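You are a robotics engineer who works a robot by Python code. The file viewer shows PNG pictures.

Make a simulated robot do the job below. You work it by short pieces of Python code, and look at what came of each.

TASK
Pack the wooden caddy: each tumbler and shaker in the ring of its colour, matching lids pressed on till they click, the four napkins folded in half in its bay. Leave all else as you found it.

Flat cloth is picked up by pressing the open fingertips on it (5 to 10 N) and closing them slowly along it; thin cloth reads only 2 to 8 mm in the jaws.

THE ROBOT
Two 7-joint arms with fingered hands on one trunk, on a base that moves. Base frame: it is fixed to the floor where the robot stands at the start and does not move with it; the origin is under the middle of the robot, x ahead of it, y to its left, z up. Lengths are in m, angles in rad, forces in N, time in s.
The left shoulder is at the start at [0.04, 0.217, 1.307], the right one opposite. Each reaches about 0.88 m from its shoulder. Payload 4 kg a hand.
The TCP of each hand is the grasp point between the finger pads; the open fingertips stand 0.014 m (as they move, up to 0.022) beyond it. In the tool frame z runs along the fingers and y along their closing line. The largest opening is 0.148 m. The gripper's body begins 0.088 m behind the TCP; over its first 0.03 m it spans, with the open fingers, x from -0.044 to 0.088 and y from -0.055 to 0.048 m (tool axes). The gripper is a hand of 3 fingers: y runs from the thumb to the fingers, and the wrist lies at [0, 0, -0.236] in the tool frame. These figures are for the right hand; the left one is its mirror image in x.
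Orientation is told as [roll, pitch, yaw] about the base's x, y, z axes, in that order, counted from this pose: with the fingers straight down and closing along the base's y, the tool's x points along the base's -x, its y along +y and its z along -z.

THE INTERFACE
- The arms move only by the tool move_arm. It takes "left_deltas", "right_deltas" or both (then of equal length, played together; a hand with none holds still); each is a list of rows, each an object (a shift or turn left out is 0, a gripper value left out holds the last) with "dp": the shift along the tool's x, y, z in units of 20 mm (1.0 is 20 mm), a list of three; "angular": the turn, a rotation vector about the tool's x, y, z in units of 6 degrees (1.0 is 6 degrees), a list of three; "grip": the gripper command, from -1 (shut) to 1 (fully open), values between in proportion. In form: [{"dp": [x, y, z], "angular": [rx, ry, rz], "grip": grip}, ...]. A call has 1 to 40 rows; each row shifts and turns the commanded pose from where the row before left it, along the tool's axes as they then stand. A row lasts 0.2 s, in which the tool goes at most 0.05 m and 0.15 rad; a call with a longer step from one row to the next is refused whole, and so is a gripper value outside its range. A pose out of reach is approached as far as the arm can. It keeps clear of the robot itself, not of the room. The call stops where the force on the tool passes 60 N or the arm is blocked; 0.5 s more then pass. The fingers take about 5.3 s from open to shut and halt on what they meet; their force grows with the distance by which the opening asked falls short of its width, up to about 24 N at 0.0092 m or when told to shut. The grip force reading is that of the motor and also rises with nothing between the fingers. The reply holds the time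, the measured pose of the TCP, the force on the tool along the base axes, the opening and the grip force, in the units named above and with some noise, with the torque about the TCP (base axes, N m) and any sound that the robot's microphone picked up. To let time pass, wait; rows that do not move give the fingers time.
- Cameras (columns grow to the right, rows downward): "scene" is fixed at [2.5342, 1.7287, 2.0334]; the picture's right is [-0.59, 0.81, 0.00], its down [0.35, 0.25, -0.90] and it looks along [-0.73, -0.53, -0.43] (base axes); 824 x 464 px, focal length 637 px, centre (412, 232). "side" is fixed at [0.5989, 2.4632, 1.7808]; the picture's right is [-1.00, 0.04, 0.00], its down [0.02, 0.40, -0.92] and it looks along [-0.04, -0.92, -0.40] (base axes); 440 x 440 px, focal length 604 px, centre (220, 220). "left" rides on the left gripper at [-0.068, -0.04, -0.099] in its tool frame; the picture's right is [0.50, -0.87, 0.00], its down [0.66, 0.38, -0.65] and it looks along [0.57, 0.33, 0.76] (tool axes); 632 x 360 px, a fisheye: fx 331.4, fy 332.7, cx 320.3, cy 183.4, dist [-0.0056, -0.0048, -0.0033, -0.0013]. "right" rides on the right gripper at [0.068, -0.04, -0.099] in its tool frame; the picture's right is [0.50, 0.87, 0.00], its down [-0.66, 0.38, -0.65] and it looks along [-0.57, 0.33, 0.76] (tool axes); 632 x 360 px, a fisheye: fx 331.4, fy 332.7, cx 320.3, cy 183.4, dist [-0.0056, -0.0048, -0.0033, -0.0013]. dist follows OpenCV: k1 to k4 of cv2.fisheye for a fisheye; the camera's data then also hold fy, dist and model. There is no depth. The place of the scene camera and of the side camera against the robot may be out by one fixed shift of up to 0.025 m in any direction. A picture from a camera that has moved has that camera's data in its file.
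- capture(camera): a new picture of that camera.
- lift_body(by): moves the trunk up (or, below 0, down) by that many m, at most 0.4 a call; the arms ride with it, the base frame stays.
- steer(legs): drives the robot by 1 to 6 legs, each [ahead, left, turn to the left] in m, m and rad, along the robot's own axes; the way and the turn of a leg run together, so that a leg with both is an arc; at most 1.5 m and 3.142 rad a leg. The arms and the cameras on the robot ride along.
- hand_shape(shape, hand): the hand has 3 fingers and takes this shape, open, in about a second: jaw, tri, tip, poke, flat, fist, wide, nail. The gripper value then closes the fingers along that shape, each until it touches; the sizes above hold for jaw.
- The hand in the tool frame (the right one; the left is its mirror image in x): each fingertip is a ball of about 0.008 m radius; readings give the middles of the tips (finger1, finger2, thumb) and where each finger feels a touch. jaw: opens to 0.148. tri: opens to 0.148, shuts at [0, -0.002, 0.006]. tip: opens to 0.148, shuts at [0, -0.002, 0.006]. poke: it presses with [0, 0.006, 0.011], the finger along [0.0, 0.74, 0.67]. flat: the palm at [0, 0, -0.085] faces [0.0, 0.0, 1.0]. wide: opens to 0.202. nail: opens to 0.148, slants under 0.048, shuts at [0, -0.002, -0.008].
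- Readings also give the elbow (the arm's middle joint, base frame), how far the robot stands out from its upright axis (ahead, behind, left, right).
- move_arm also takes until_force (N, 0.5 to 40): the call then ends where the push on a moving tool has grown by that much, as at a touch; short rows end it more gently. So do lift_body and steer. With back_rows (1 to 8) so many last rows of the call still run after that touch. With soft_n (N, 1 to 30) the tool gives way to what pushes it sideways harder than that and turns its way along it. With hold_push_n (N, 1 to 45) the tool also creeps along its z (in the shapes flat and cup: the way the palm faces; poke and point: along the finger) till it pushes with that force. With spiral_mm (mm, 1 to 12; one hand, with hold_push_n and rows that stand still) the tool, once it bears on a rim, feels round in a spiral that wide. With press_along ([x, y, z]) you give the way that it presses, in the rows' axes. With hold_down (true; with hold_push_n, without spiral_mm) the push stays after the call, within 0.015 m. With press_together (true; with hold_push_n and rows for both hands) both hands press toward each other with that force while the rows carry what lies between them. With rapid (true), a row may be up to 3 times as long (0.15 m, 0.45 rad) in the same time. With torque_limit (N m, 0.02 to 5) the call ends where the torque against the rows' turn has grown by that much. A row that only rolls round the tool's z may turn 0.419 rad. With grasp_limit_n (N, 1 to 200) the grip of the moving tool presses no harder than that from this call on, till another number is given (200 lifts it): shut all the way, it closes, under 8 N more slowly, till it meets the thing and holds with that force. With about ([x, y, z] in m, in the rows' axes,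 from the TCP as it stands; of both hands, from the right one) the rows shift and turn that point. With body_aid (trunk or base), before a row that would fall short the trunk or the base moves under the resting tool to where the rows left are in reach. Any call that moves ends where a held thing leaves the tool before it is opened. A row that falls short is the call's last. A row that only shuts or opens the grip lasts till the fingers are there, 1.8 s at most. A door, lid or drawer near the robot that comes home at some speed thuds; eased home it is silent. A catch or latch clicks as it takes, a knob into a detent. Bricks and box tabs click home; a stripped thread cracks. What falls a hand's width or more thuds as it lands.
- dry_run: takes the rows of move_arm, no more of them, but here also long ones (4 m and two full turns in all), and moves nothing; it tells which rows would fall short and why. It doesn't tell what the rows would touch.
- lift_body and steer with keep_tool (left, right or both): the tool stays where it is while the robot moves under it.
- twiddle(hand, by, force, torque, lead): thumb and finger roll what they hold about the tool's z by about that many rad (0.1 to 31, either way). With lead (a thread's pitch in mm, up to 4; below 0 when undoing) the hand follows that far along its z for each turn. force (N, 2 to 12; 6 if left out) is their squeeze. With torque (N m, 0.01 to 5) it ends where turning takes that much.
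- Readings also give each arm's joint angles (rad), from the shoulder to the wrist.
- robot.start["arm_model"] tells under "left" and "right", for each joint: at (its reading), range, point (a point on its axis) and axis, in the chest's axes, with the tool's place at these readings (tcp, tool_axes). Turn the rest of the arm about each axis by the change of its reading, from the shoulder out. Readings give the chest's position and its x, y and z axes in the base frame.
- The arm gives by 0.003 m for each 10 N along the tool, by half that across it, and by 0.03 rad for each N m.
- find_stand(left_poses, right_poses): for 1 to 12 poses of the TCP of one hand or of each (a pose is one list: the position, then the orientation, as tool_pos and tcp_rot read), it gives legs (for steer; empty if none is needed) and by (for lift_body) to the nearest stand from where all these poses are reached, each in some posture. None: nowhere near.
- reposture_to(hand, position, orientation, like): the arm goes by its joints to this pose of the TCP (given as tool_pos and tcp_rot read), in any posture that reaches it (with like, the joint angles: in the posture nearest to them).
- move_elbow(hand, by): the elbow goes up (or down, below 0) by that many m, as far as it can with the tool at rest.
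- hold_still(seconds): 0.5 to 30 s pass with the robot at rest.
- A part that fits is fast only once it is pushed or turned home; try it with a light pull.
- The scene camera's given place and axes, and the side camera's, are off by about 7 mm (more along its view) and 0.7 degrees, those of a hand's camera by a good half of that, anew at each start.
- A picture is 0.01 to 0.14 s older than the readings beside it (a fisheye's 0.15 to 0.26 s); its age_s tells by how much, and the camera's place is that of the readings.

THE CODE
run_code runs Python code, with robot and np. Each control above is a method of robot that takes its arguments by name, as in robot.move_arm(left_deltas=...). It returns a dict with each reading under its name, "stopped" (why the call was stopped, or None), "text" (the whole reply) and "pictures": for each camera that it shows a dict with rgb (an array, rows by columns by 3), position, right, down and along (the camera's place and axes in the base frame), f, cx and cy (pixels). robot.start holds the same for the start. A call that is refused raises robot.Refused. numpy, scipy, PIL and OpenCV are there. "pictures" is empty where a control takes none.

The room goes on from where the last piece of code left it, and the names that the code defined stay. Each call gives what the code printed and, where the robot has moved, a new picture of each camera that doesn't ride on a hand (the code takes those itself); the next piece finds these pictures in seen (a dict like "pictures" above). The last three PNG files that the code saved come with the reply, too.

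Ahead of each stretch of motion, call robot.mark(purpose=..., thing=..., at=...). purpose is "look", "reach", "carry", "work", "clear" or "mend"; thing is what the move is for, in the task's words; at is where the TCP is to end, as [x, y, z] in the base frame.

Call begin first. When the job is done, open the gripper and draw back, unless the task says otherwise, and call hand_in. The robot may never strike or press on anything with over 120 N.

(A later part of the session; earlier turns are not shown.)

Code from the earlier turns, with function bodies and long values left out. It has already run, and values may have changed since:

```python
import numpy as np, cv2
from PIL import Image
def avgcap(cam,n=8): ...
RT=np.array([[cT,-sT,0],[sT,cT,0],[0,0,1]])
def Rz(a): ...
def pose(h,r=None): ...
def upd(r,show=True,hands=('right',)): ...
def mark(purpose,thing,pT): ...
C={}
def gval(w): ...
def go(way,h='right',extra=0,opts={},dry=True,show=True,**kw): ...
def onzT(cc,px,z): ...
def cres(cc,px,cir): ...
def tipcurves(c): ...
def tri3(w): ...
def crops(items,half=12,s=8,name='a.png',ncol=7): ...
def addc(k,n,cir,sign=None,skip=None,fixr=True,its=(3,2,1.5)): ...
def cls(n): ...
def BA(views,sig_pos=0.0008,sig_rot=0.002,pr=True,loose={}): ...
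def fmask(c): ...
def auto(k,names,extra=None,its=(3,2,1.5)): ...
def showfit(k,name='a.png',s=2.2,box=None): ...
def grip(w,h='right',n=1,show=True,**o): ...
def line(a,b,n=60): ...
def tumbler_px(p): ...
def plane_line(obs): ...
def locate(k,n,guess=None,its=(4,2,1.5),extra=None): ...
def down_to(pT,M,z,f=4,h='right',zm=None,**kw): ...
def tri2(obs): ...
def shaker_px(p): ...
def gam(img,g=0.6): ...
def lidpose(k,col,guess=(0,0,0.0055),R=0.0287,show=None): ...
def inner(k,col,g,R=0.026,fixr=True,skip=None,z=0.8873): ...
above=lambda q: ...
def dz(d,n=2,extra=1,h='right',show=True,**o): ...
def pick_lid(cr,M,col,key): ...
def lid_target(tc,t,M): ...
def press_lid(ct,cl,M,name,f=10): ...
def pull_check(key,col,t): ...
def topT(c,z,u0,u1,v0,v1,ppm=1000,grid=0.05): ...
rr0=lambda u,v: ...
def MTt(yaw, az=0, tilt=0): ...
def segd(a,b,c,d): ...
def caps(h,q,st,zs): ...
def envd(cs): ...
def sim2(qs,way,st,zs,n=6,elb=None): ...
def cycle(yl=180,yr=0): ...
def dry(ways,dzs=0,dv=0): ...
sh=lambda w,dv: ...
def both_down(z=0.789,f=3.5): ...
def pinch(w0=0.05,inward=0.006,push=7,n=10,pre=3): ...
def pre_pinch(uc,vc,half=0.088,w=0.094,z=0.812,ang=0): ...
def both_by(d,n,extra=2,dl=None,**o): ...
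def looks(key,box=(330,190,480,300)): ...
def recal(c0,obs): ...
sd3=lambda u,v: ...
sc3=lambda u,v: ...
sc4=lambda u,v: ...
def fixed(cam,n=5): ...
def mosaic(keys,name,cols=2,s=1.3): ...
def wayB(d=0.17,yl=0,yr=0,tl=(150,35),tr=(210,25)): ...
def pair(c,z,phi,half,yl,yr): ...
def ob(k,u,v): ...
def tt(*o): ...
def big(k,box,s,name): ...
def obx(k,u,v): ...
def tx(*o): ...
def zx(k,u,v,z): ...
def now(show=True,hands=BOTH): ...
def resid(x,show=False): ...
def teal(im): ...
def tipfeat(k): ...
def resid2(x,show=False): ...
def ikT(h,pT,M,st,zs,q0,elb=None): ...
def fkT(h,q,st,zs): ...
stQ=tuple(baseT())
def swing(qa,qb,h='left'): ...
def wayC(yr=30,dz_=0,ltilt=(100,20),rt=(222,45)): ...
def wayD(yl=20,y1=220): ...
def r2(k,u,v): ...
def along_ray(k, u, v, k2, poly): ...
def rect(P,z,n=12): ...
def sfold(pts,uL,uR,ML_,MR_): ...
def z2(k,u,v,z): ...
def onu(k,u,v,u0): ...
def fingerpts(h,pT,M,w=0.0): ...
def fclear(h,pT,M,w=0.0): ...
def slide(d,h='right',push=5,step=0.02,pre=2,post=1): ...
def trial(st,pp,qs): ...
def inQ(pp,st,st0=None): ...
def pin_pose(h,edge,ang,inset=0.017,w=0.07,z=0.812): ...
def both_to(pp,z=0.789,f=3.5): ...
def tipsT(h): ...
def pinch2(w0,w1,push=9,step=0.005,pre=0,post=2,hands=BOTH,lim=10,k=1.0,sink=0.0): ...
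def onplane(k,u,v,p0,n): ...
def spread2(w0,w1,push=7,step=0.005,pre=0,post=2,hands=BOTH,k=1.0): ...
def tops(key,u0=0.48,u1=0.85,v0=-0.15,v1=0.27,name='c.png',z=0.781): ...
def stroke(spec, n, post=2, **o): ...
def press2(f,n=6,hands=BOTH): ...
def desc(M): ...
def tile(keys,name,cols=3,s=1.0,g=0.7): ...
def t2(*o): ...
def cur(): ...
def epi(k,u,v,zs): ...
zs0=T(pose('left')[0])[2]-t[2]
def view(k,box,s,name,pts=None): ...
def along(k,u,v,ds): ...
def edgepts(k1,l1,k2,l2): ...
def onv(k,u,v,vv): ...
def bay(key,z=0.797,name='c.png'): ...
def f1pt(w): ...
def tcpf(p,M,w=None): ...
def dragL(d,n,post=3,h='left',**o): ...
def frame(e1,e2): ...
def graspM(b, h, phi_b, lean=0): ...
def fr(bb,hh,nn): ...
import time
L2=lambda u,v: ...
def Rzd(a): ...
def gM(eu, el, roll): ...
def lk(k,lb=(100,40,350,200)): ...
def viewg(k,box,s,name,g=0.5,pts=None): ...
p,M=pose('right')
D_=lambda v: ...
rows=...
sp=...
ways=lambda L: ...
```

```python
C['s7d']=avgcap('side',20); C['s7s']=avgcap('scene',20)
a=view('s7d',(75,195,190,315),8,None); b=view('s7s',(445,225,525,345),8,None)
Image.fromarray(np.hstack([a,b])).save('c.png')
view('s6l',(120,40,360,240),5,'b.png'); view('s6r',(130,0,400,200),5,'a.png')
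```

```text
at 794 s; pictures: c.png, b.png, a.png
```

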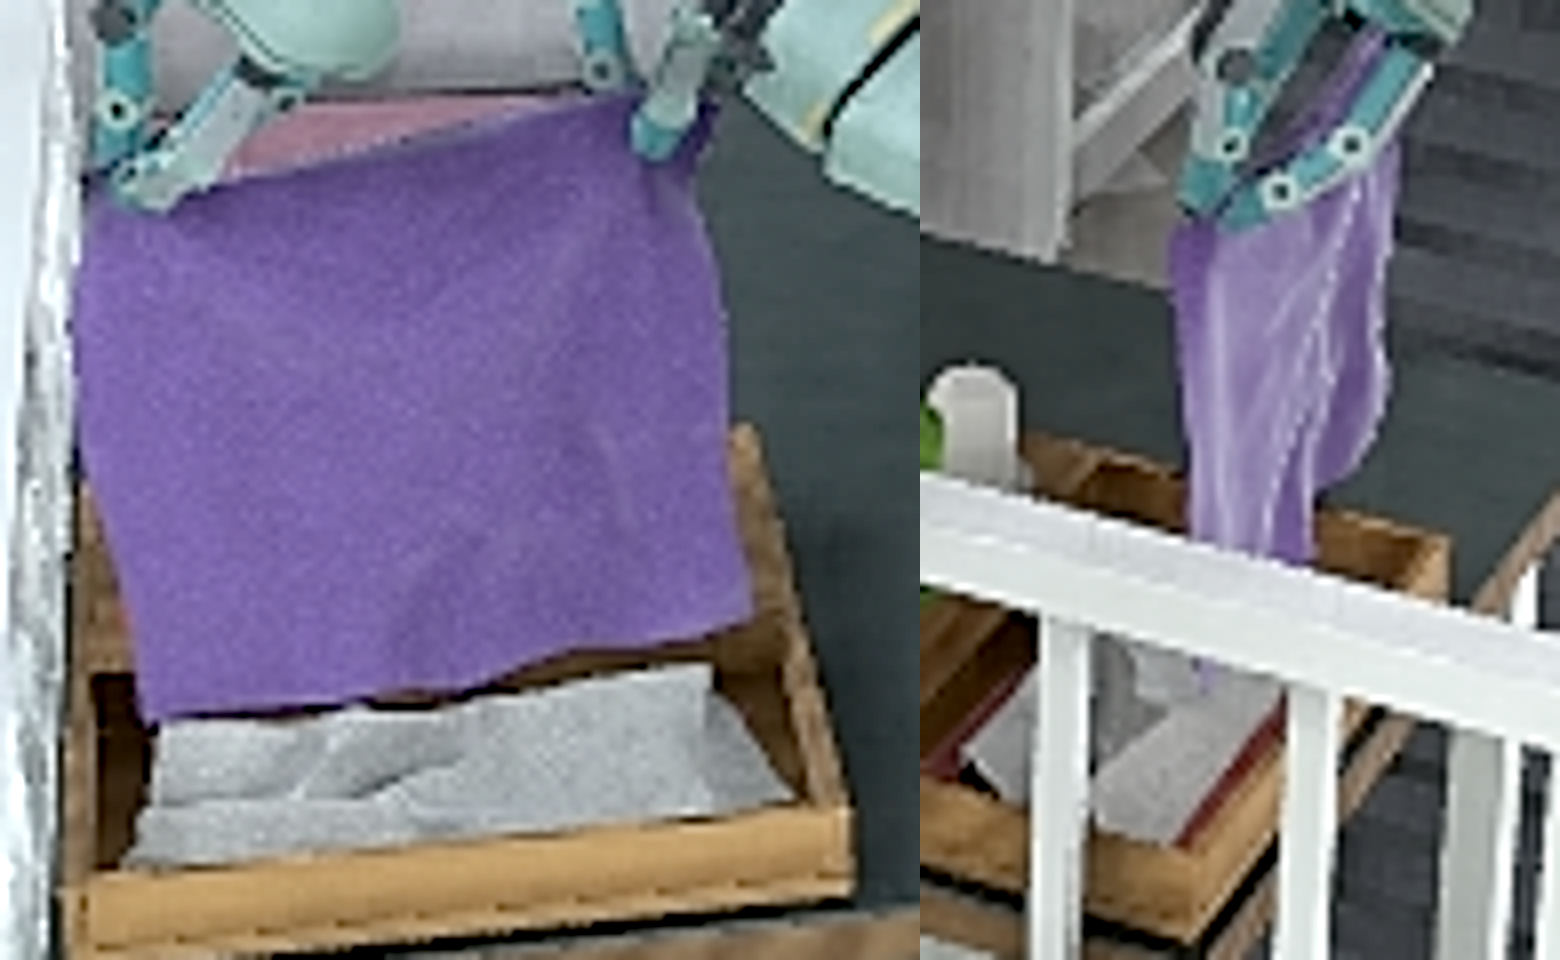

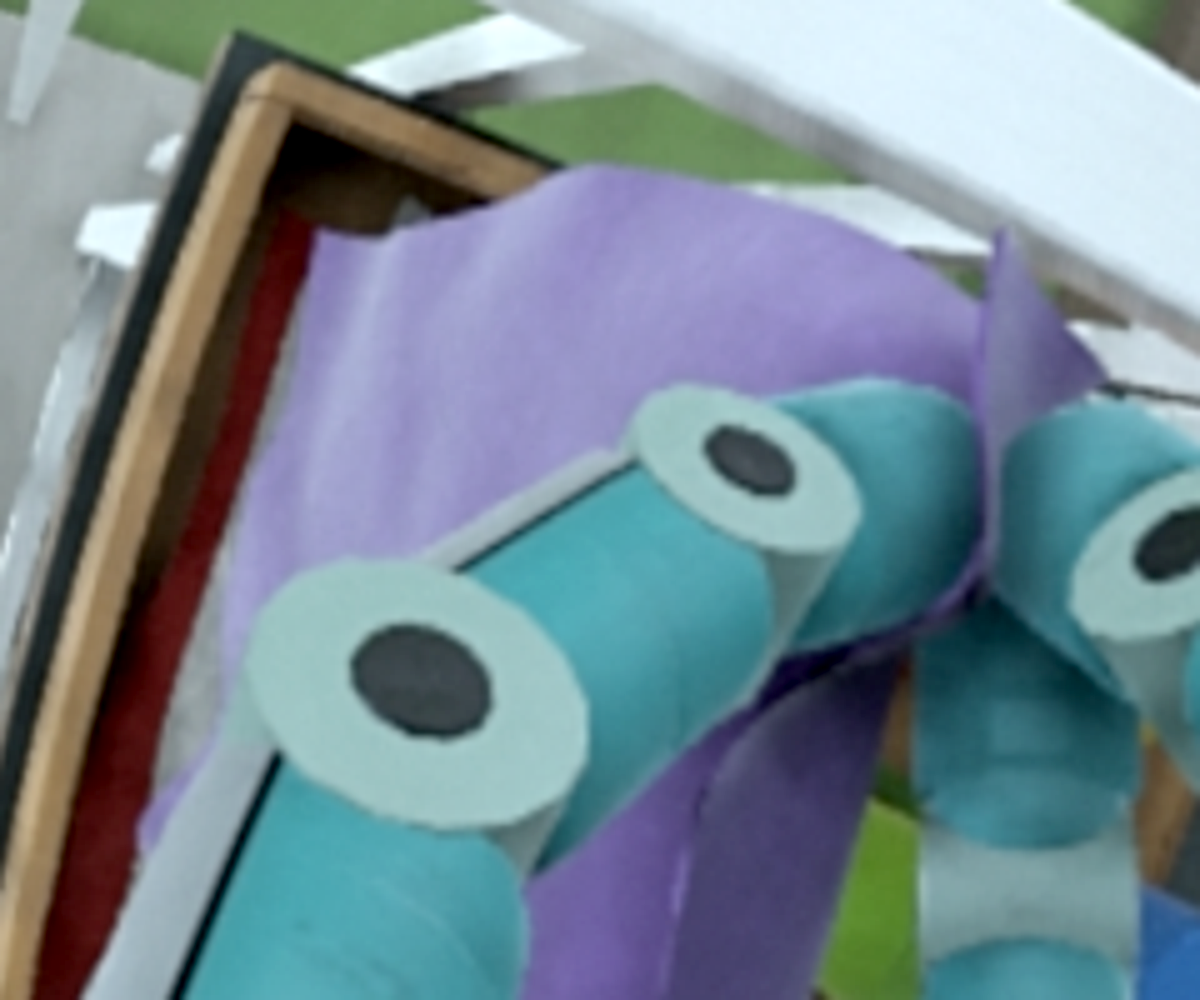

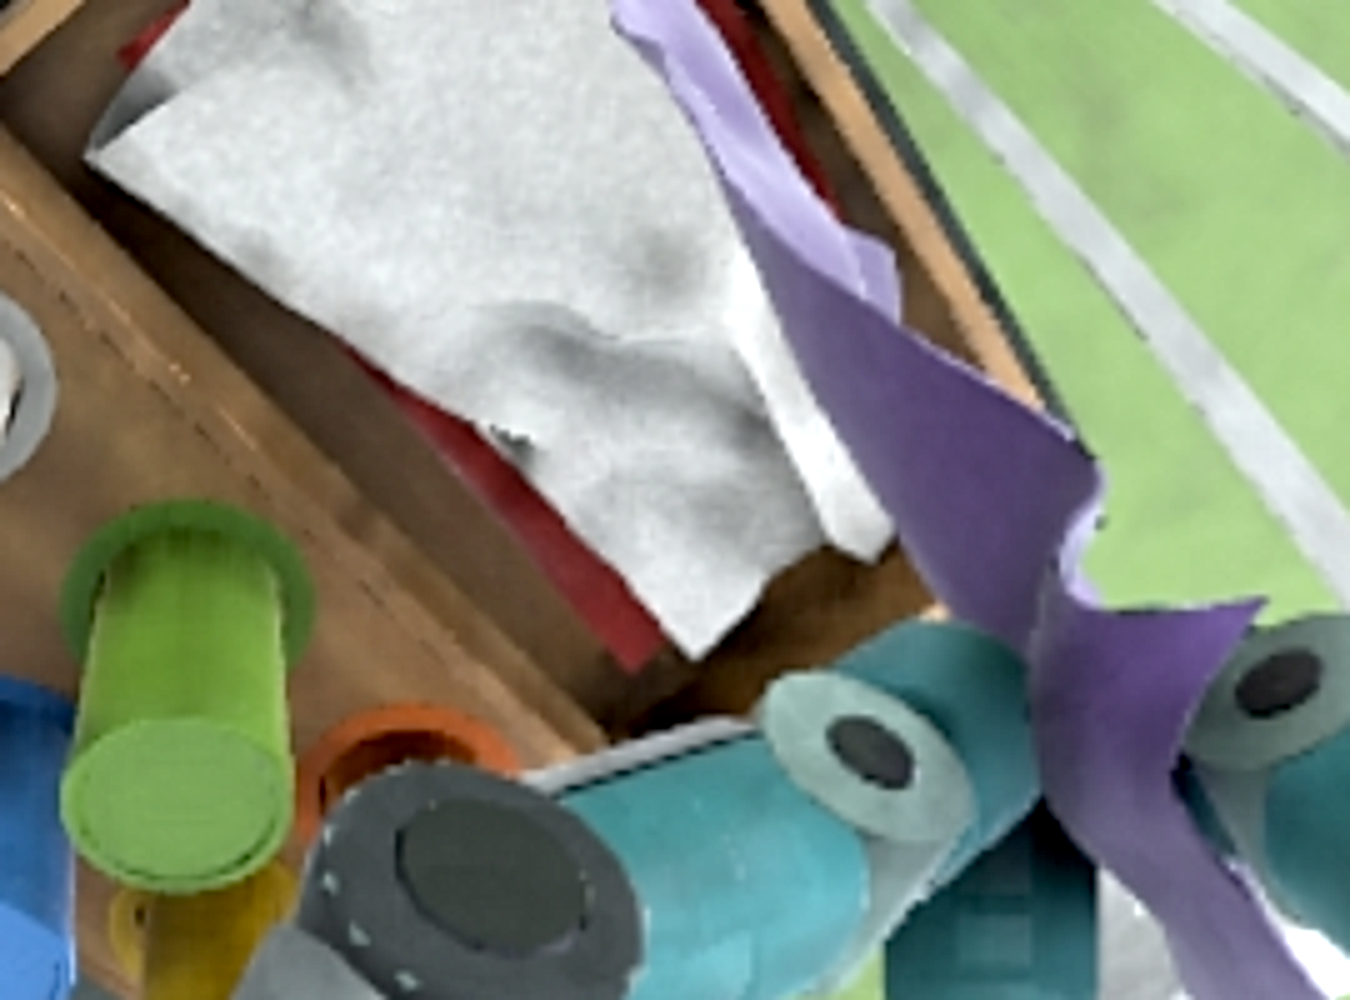

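```python
print('far',tx(('s7d',145,727),('s6l',315,230)),tx(('s7d',145,727),('s7s',1205-920,695)))
for u,v in [(145,727),(300,706),(450,694),(600,648),(752,622)]: print(np.round(onv('s7d',u,v,0.668),3))
print('top edge',[np.round(onv('s7d',u,v,0.665),3).tolist() for u,v in [(88,185),(230,185),(400,140),(600,92),(715,100)]])
print('side far',[np.round(onv('s7d',u,v,0.66),3).tolist() for u,v in [(80,250),(80,400),(120,550)]])
print('side near',[np.round(onv('s7d',u,v,0.67),3).tolist() for u,v in [(700,200),(728,330),(728,480)]])
print('white far ridge',tx(('s6r',870,562),('s7d',152,800)),tx(('s6r',870,562),('s6l',410,198)))
print('white fold far',tx(('s6r',695,660),('s7d',162,722)),'fold near',tx(('s6r',85,155),('s7d',710,662)))
```

```text
far ([1.034, 0.684, 0.879], 0.1) ([1.033, 0.685, 0.881], 0.3)
[1.035 0.668 0.87 ]
[0.975 0.668 0.873]
[0.917 0.668 0.872]
[0.858 0.668 0.887]
[0.798 0.668 0.892]
top edge [[1.036, 0.665, 1.097], [0.985, 0.665, 1.093], [0.921, 0.665, 1.106], [0.846, 0.665, 1.119], [0.804, 0.665, 1.112]]
side far [[1.042, 0.66, 1.069], [1.047, 0.66, 1.008], [1.038, 0.66, 0.943]]
side near [[0.811, 0.67, 1.074], [0.803, 0.67, 1.02], [0.806, 0.67, 0.956]]
white far ridge ([1.036, 0.63, 0.816], 0.4) ([1.058, 0.635, 0.785], 7.0)
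white fold far ([1.032, 0.57, 0.817], 0.6) fold near ([0.804, 0.538, 0.805], 1.1)
at 794 s; pictures: none, as the robot has not moved
```

```python
MLf=MTt(60,150,40); MRf=MTt(-58,215,19); uL,uR=1.016,0.821
PR=[(0.669,1.05),(0.665,1.028),(0.622,0.988),(0.572,0.927),(0.563,0.910),(0.570,0.893),(0.598,0.872),(0.618,0.853)]
PL=[(0.665,1.064),(0.661,1.040),(0.619,1.001),(0.570,0.940),(0.561,0.923),(0.568,0.905),(0.598,0.883),(0.621,0.863)]
WF={'left':[((uL,v,z),MLf) for v,z in PL],'right':[((uR,v,z),MRf) for v,z in PR]}
for i in (3,4,5,6,7): print(fclear('left',*WF['left'][i]),fclear('right',*WF['right'][i]))
print(fclear('left',(uL,0.65,0.84),MLf,0.02),fclear('right',(uR,0.645,0.832),MRf,0.02))
sim2(cur(),[(str(i),{h:WF[h][i] for h in WF}) for i in (1,4,7)]+[('e',{'left':((uL,0.65,0.84),MLf),'right':((uR,0.645,0.832),MRf)})],stQ,zs0)
print(dry(WF)[:100])
```

```text
[(0.0335, 'rail'), (0.0571, 'cup')] [(0.0755, 'cup'), (0.0811, 'cup')]
[(0.0335, 'rail'), (0.0419, 'cup')] [(0.0582, 'cup'), (0.0687, 'cup')]
[(0.0335, 'rail'), (0.0455, 'cup')] [(0.0562, 'cup'), (0.0661, 'near')]
[(0.0335, 'rail'), (0.0599, 'far')] [(0.0468, 'near'), (0.0642, 'floor')]
[(0.0335, 'rail'), (0.0453, 'far')] [(0.0299, 'near'), (0.0452, 'floor')]
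[(0.006, 'outer'), (0.0278, 'rail')] [(0.008, 'near'), (0.0158, 'outer')]
1 arms 0.035 wr-hand
    left  [ 1.09  0.3  -0.69  1.27  1.26 -1.59 -2.59] err 0.000 mg 0.42(j7) elb [0.66 0.87 1.12] 0.068 fing-rail
    right [ 1.22 -0.02 -1.09  1.51  1.7  -2.17  1.46] err 0.000 mg 0.38(j2) elb [0.67 0.38 1.15] 0.194 fing-cup
4 arms 0.035 wr-hand
    left  [ 0.99  0.08 -0.79  1.02  0.96 -1.26 -2.67] err 0.000 mg 0.33(j7) elb [0.65 0.79 1.07] 0.026 fing-rail
    right [ 0.94  0.22 -1.04  1.65  1.44 -1.99  1.18] err 0.000 mg 0.62(j2) elb [0.62 0.29 1.05] 0.046 fing-cup
7 arms 0.037 wr-hand
    left  [ 0.91  0.17 -0.78  0.97  0.98 -1.09 -2.85] err 0.000 mg 0.16(j7) elb [0.63 0.82 1.05] 0.026 fing-rail
    right [ 0.86  0.08 -1.08  1.46  1.23 -1.83  1.08] err 0.000 mg 0.48(j2) elb [0.61 0.34 1.03] 0.045 fing-cup
e arms 0.039 wr-hand
    left  [ 0.88  0.21 -0.77  0.93  1.01 -1.02 -2.95] err 0.000 mg 0.06(j7) elb [0.63 0.83 1.04] 0.026 fing-rail
    right [ 0.85  0.01 -1.1   1.35  1.15 -1.75  1.03] err 0.000 mg 0.41(j2) elb [0.6  0.37 1.03] 0.057 hand-table
every row is in reach
left fingertips at the last pose, as now bent (base frame): [[0.92, 0.766, 0.8
at 794 s; pictures: scene, side
```

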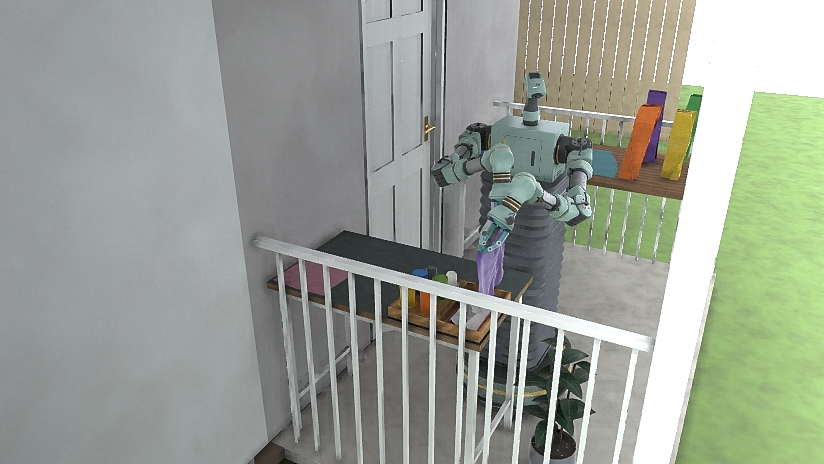

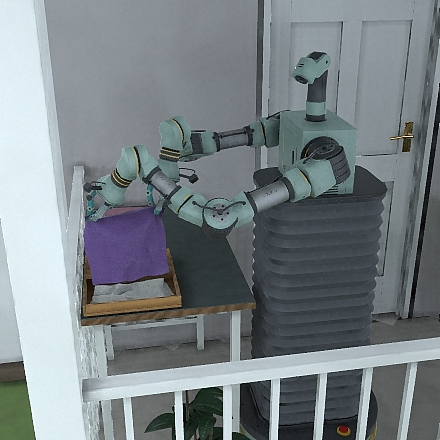

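```python
mark('work','purple napkin',(uR,0.572,0.927))
r=go({h:WF[h][:4] for h in WF},extra=3,vmax=0.05,wmax=0.4)
def lb(k):
    looks(k,(400,200,600,347))
    a=view(k+'d',(75,215,190,325),8,None); b=view(k+'s',(435,240,525,350),8,None)
    Image.fromarray(np.hstack([a,b])).save('c.png')
lb('t0')
```

```text
rows 27
t 799.9 stopped: None | base [0.2008, 0.6097, 0.119] chest z 1.2574
  left T [1.0155 0.5698 0.94  ] rpy [-39.9   0.1  60. ] F [2.7, 0.7, 1.8] M [0.0, 0.52, -0.16] w 0.0 gf 10.0 q [1.007, 0.096, -0.787, 1.065, 0.991, -1.309, -2.641] elb [0.65 0.8  1.08]
  right T [0.8218 0.5715 0.9273] rpy [ 19.1   1.2 -57.8] F [0.1, 0.1, -0.4] M [0.02, 0.0, 0.01] w 0.0 gf 10.3 q [0.974, 0.225, -1.049, 1.676, 1.491, -2.021, 1.237] elb [0.63 0.29 1.07]
  extra {'left_mean force': [2.4, 0.62, 1.78], 'right_mean force': [0.23, 0.11, -0.25], "left joints allow a turn about the tool's z of": [0.349, -3.316], "right joints allow a turn about the tool's z of": [1.745, -4.189], 'stops so far': '1, the hardest at 64 N'}
at 800 s; pictures: scene, side, a.png, b.png, c.png
```

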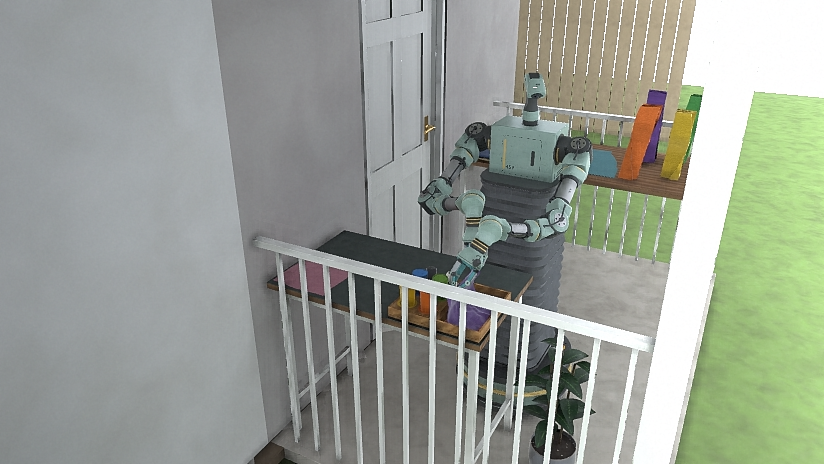

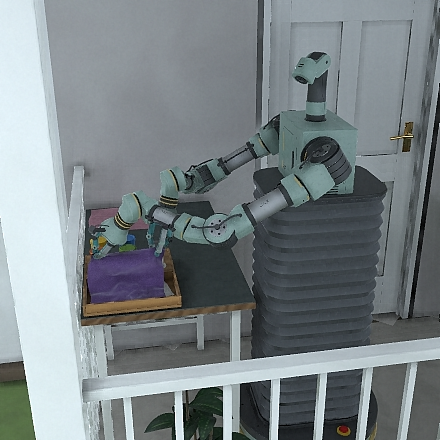

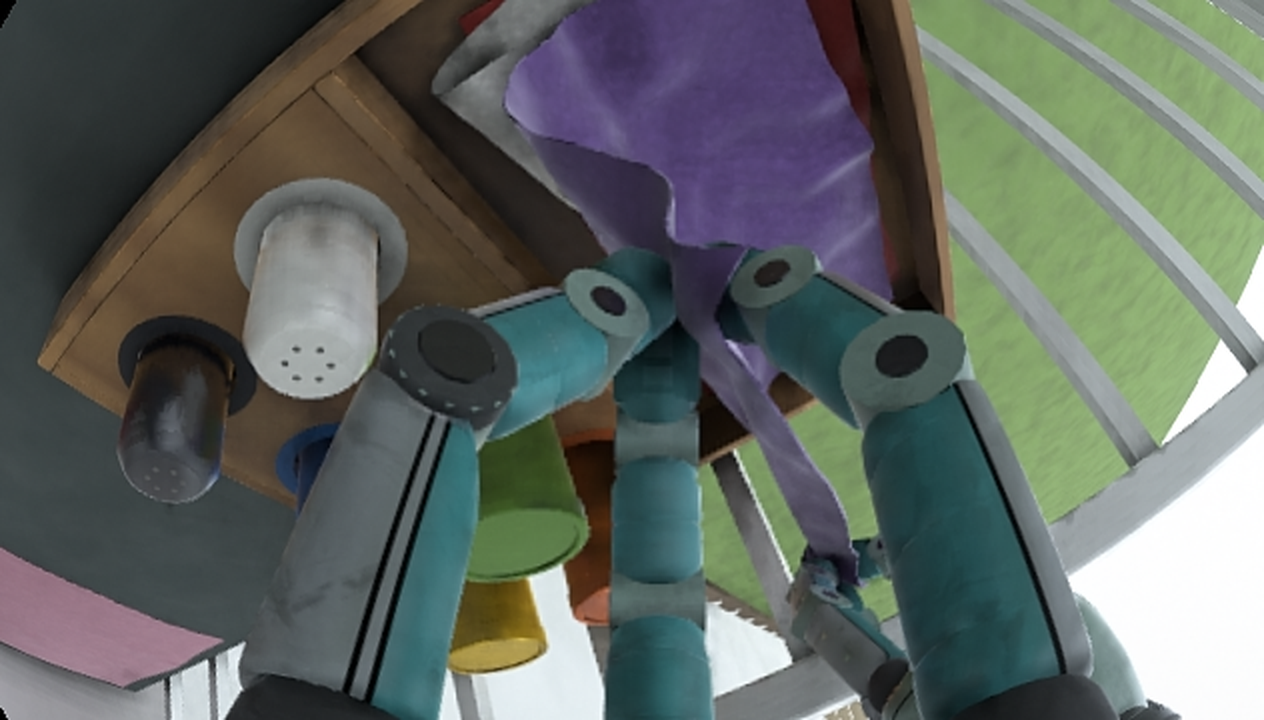

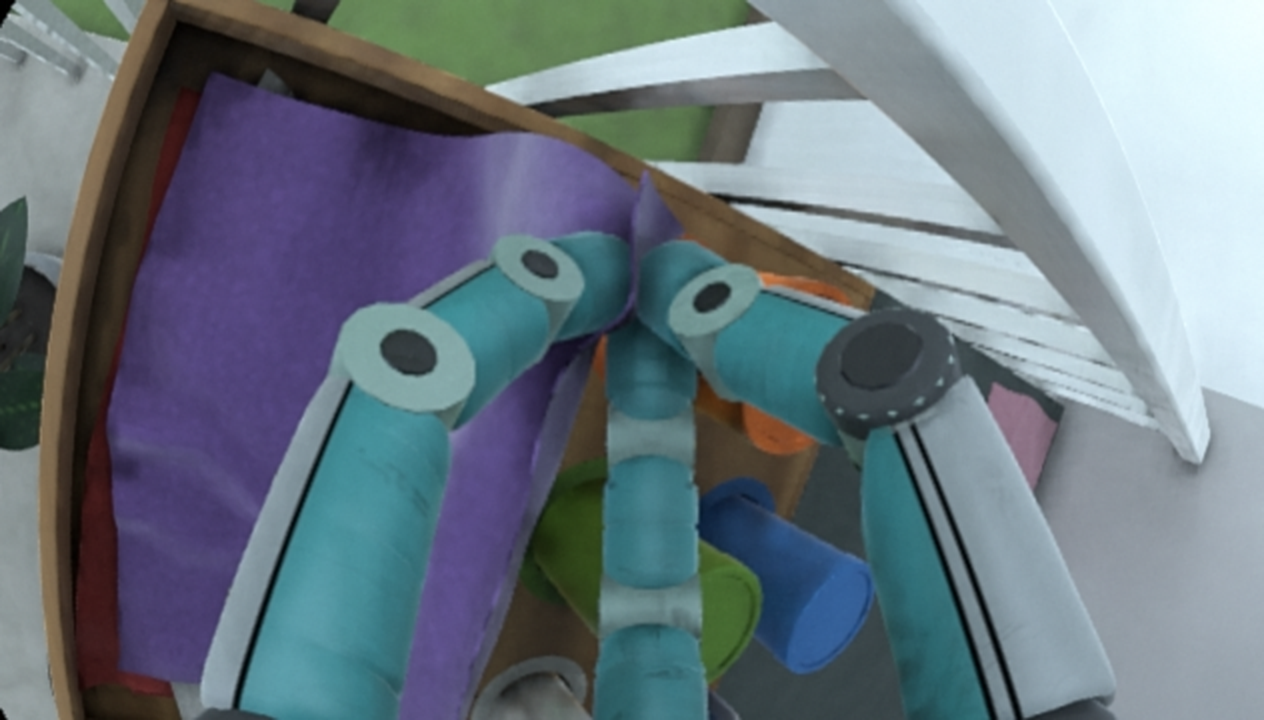

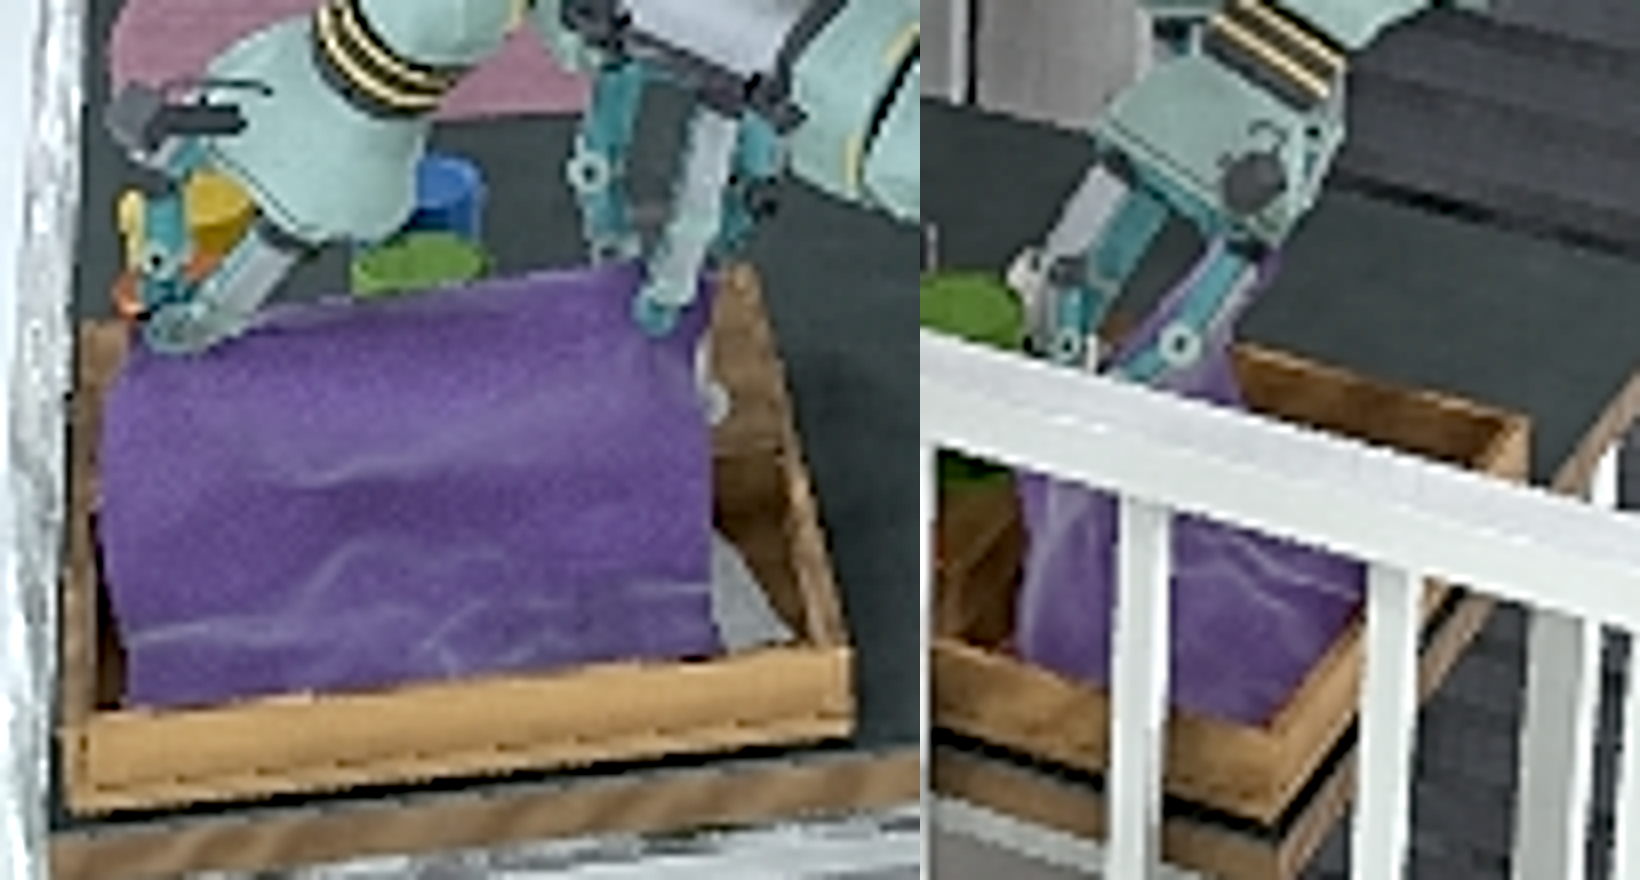

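```python
print('lower edge',[z2('t0l',u,v,0.801) for u,v in [(212,72),(160,215),(110,410),(115,540),(118,668)]])
print('near side', z2('t0r',505,100,0.825), z2('t0r',570,10,0.805))
print('lower edge r',[z2('t0r',u,v,0.801) for u,v in [(808,5),(872,150),(892,300)]])
r=go({h:WF[h][4:] for h in WF},extra=3,vmax=0.04,wmax=0.4)
lb('t1')
```

```text
lower edge [[1.047, 0.668, 0.801], [0.997, 0.67, 0.801], [0.928, 0.674, 0.801], [0.876, 0.668, 0.801], [0.813, 0.668, 0.801]]
near side [0.811, 0.558, 0.825] [0.805, 0.589, 0.805]
lower edge r [[0.848, 0.665, 0.801], [0.929, 0.674, 0.801], [1.039, 0.666, 0.801]]
rows 17
t 803.4 stopped: None | base [0.2008, 0.6097, 0.119] chest z 1.2573
  left T [1.0159 0.621  0.8637] rpy [-40.    0.1  60. ] F [2.4, 0.1, 1.9] M [0.08, 0.5, -0.1] w 0.0 gf 10.0 q [0.92, 0.166, -0.803, 0.965, 0.984, -1.084, -2.838] elb [0.63 0.82 1.05]
  right T [0.8215 0.6181 0.8524] rpy [ 19.    0.6 -57.8] F [-0.6, 0.1, -0.2] M [0.02, -0.13, -0.01] w 0.0 gf 10.1 q [0.86, 0.093, -1.08, 1.48, 1.227, -1.84, 1.087] elb [0.61 0.34 1.03]
  extra {'left_mean force': [2.29, 0.14, 1.79], 'right_mean force': [-0.49, 0.23, -0.19], "left joints allow a turn about the tool's z of": [0.175, -4.189], "right joints allow a turn about the tool's z of": [2.269, -4.189], 'stops so far': '1, the hardest at 64 N'}
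at 803 s; pictures: scene, side, a.png, b.png, c.png
```

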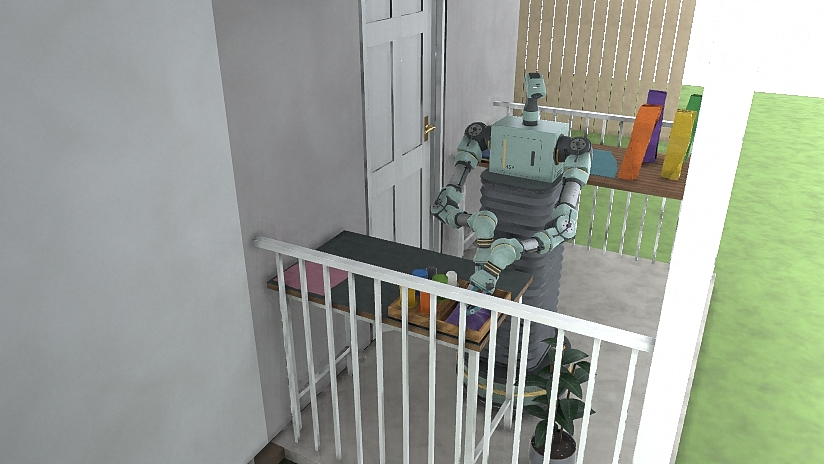

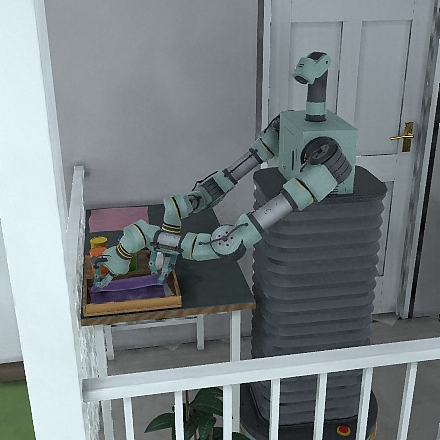

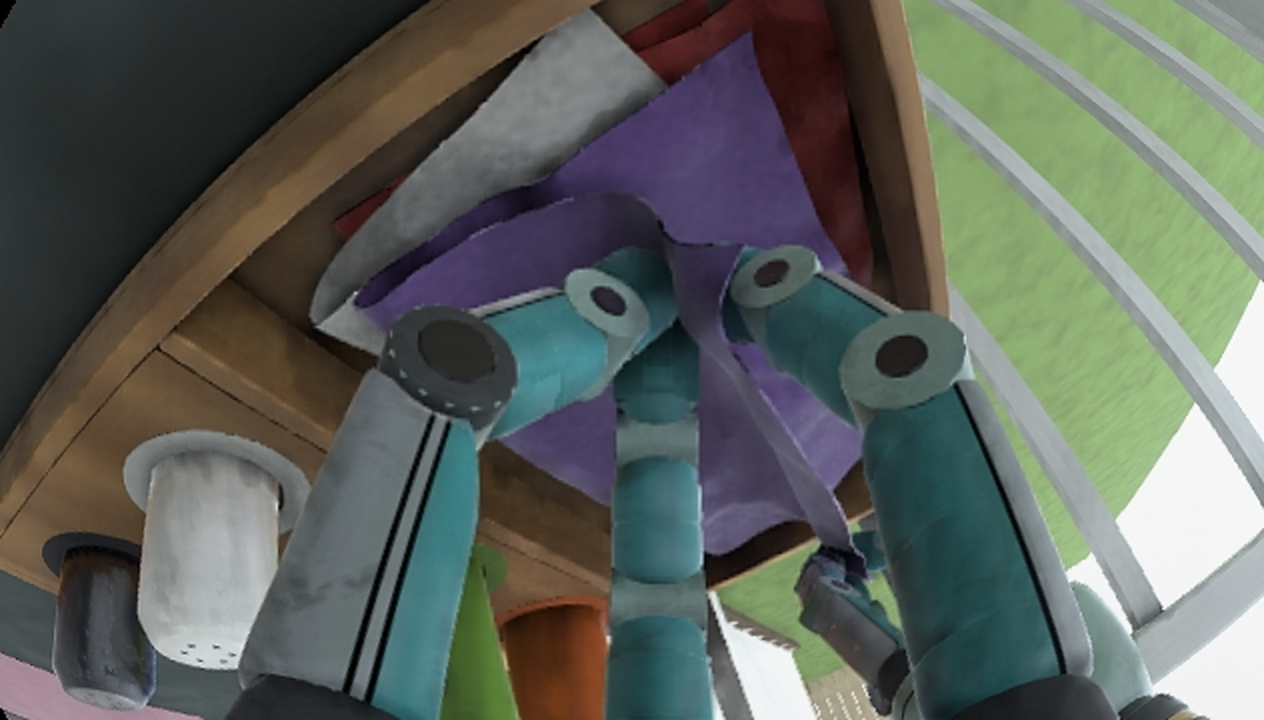

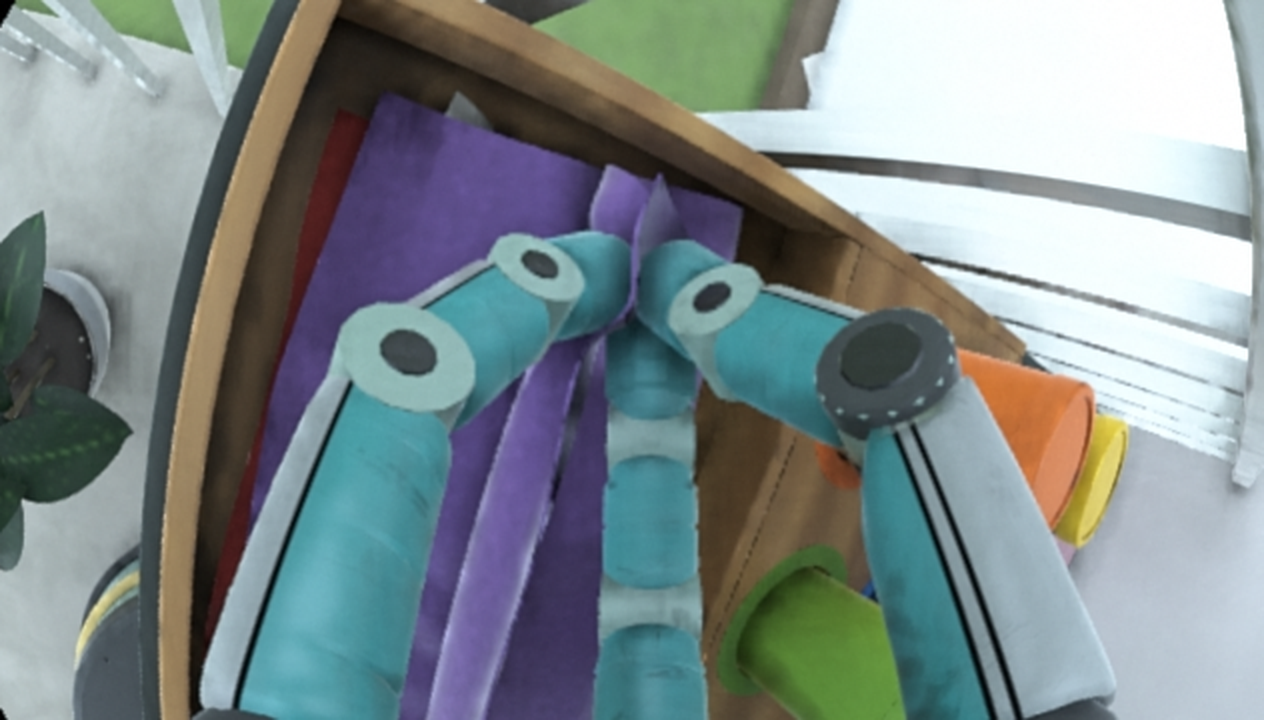

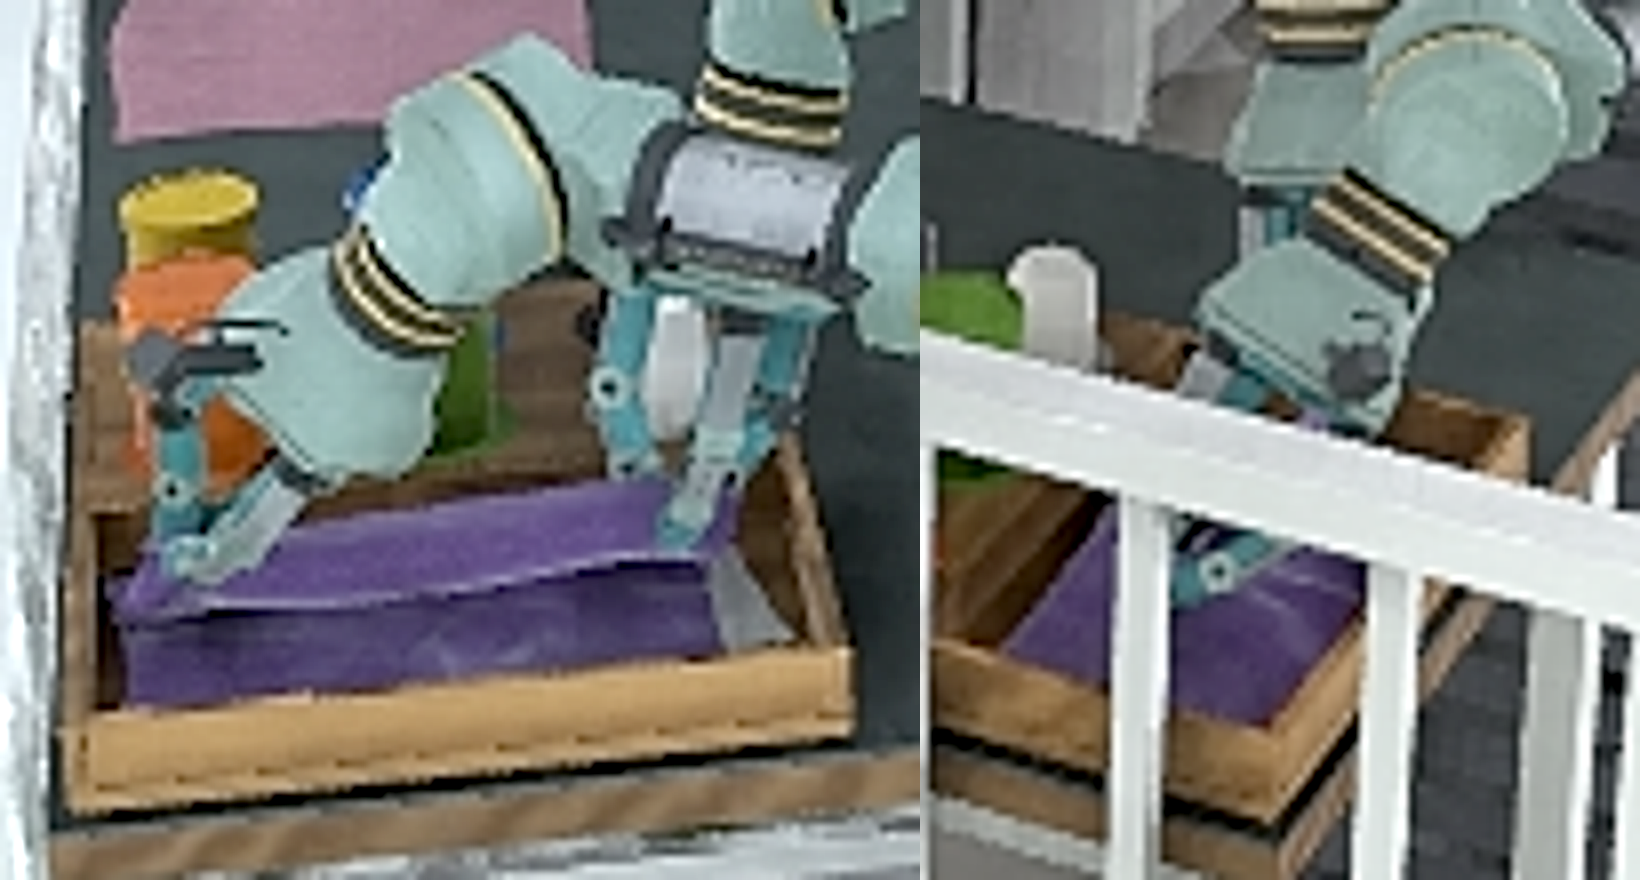

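```python
R2=lambda k,u,v:(k,u,v)
view('t1l',(0,0,632,360),2,None); view('t1r',(0,0,632,360),2,None)
print('fold far',tx(('t1l',742,210),('t1r',715,555)),tx(('t1l',742,210),('t1s',1000-920,650)))
print('fold near',[z2('t1r',357,300,z) for z in (0.812,0.82,0.828)],tx(('t1r',357,300),('t1d',712,508)))
print('lower near corner',z2('t1r',751,32,0.798),'far',z2('t1l',385,93,0.803),tx(('t1l',385,93),('t1s',1265-920,728)))
print('bend near',tx(('t1r',620,195),('t1d',708,560)),'bend far',tx(('t1l',608,165),('t1d',112,610)))
print('fold mid',[z2('t1r',u,v,0.818) for u,v in [(500,440),(560,475),(610,505)]])
```

```text
fold far ([1.056, 0.558, 0.807], 1.9) ([1.054, 0.564, 0.817], 2.2)
fold near [[0.802, 0.557, 0.812], [0.797, 0.562, 0.82], [0.792, 0.567, 0.828]] ([0.805, 0.554, 0.81], 3.1)
lower near corner [0.805, 0.668, 0.798] far [1.046, 0.669, 0.803] ([1.043, 0.677, 0.81], 13.5)
bend near ([0.812, 0.622, 0.823], 5.1) bend far ([1.05, 0.615, 0.823], 4.5)
fold mid [[0.867, 0.553, 0.818], [0.898, 0.555, 0.818], [0.932, 0.556, 0.818]]
at 803 s; pictures: none, as the robot has not moved
```

```python
for v,z in [(0.655,0.840),(0.655,0.843),(0.657,0.845)]: print('L',v,z,fclear('left',(uL,v,z),MLf,0.0),fclear('left',(uL,v,z),MLf,0.02))
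for v,z in [(0.645,0.828),(0.645,0.831)]: print('R',v,z,fclear('right',(uR,v,z),MRf,0.0),fclear('right',(uR,v,z),MRf,0.02))
mark('work','purple napkin',(uR,0.645,0.83))
r=go({'left':[((uL,0.643,0.849),MLf),((uL,0.655,0.842),MLf)],'right':[((uR,0.635,0.838),MRf),((uR,0.645,0.830),MRf)]},extra=3,vmax=0.03,wmax=0.4,opts=dict(until_force=5))
lb('t2')
```

```text
L 0.655 0.84 [(0.0092, 'outer'), (0.0329, 'far')] [(0.0045, 'outer'), (0.0278, 'rail')]
L 0.655 0.843 [(0.0121, 'outer'), (0.0335, 'rail')] [(0.0074, 'outer'), (0.0278, 'rail')]
L 0.657 0.845 [(0.0138, 'outer'), (0.0335, 'rail')] [(0.0087, 'outer'), (0.0278, 'rail')]
R 0.645 0.828 [(0.0123, 'near'), (0.0189, 'outer')] [(0.0057, 'near'), (0.0131, 'outer')]
R 0.645 0.831 [(0.0143, 'near'), (0.0208, 'outer')] [(0.0075, 'near'), (0.0151, 'outer')]
rows 10
t 805.8 stopped: None | base [0.2008, 0.6097, 0.119] chest z 1.2573
  left T [1.0156 0.655  0.8414] rpy [-40.    0.1  60. ] F [2.3, -0.3, 1.8] M [0.12, 0.49, -0.06] w 0.0 gf 9.9 q [0.894, 0.213, -0.796, 0.934, 1.025, -1.016, -2.939] elb [0.63 0.84 1.05]
  right T [0.8205 0.6452 0.83  ] rpy [ 19.    1.2 -57.8] F [-0.1, -0.3, 0.4] M [0.06, -0.06, 0.01] w 0.0 gf 10.2 q [0.841, 0.024, -1.1, 1.374, 1.152, -1.752, 1.04] elb [0.6  0.37 1.02]
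  extra {'left_mean force': [2.1, -0.06, 1.68], 'right_mean force': [-0.36, -0.15, 0.17], "left joints allow a turn about the tool's z of": [0.175, -4.887], "right joints allow a turn about the tool's z of": [2.269, -4.189], 'stops so far': '1, the hardest at 64 N'}
at 808 s; pictures: scene, side, a.png, b.png, c.png
```

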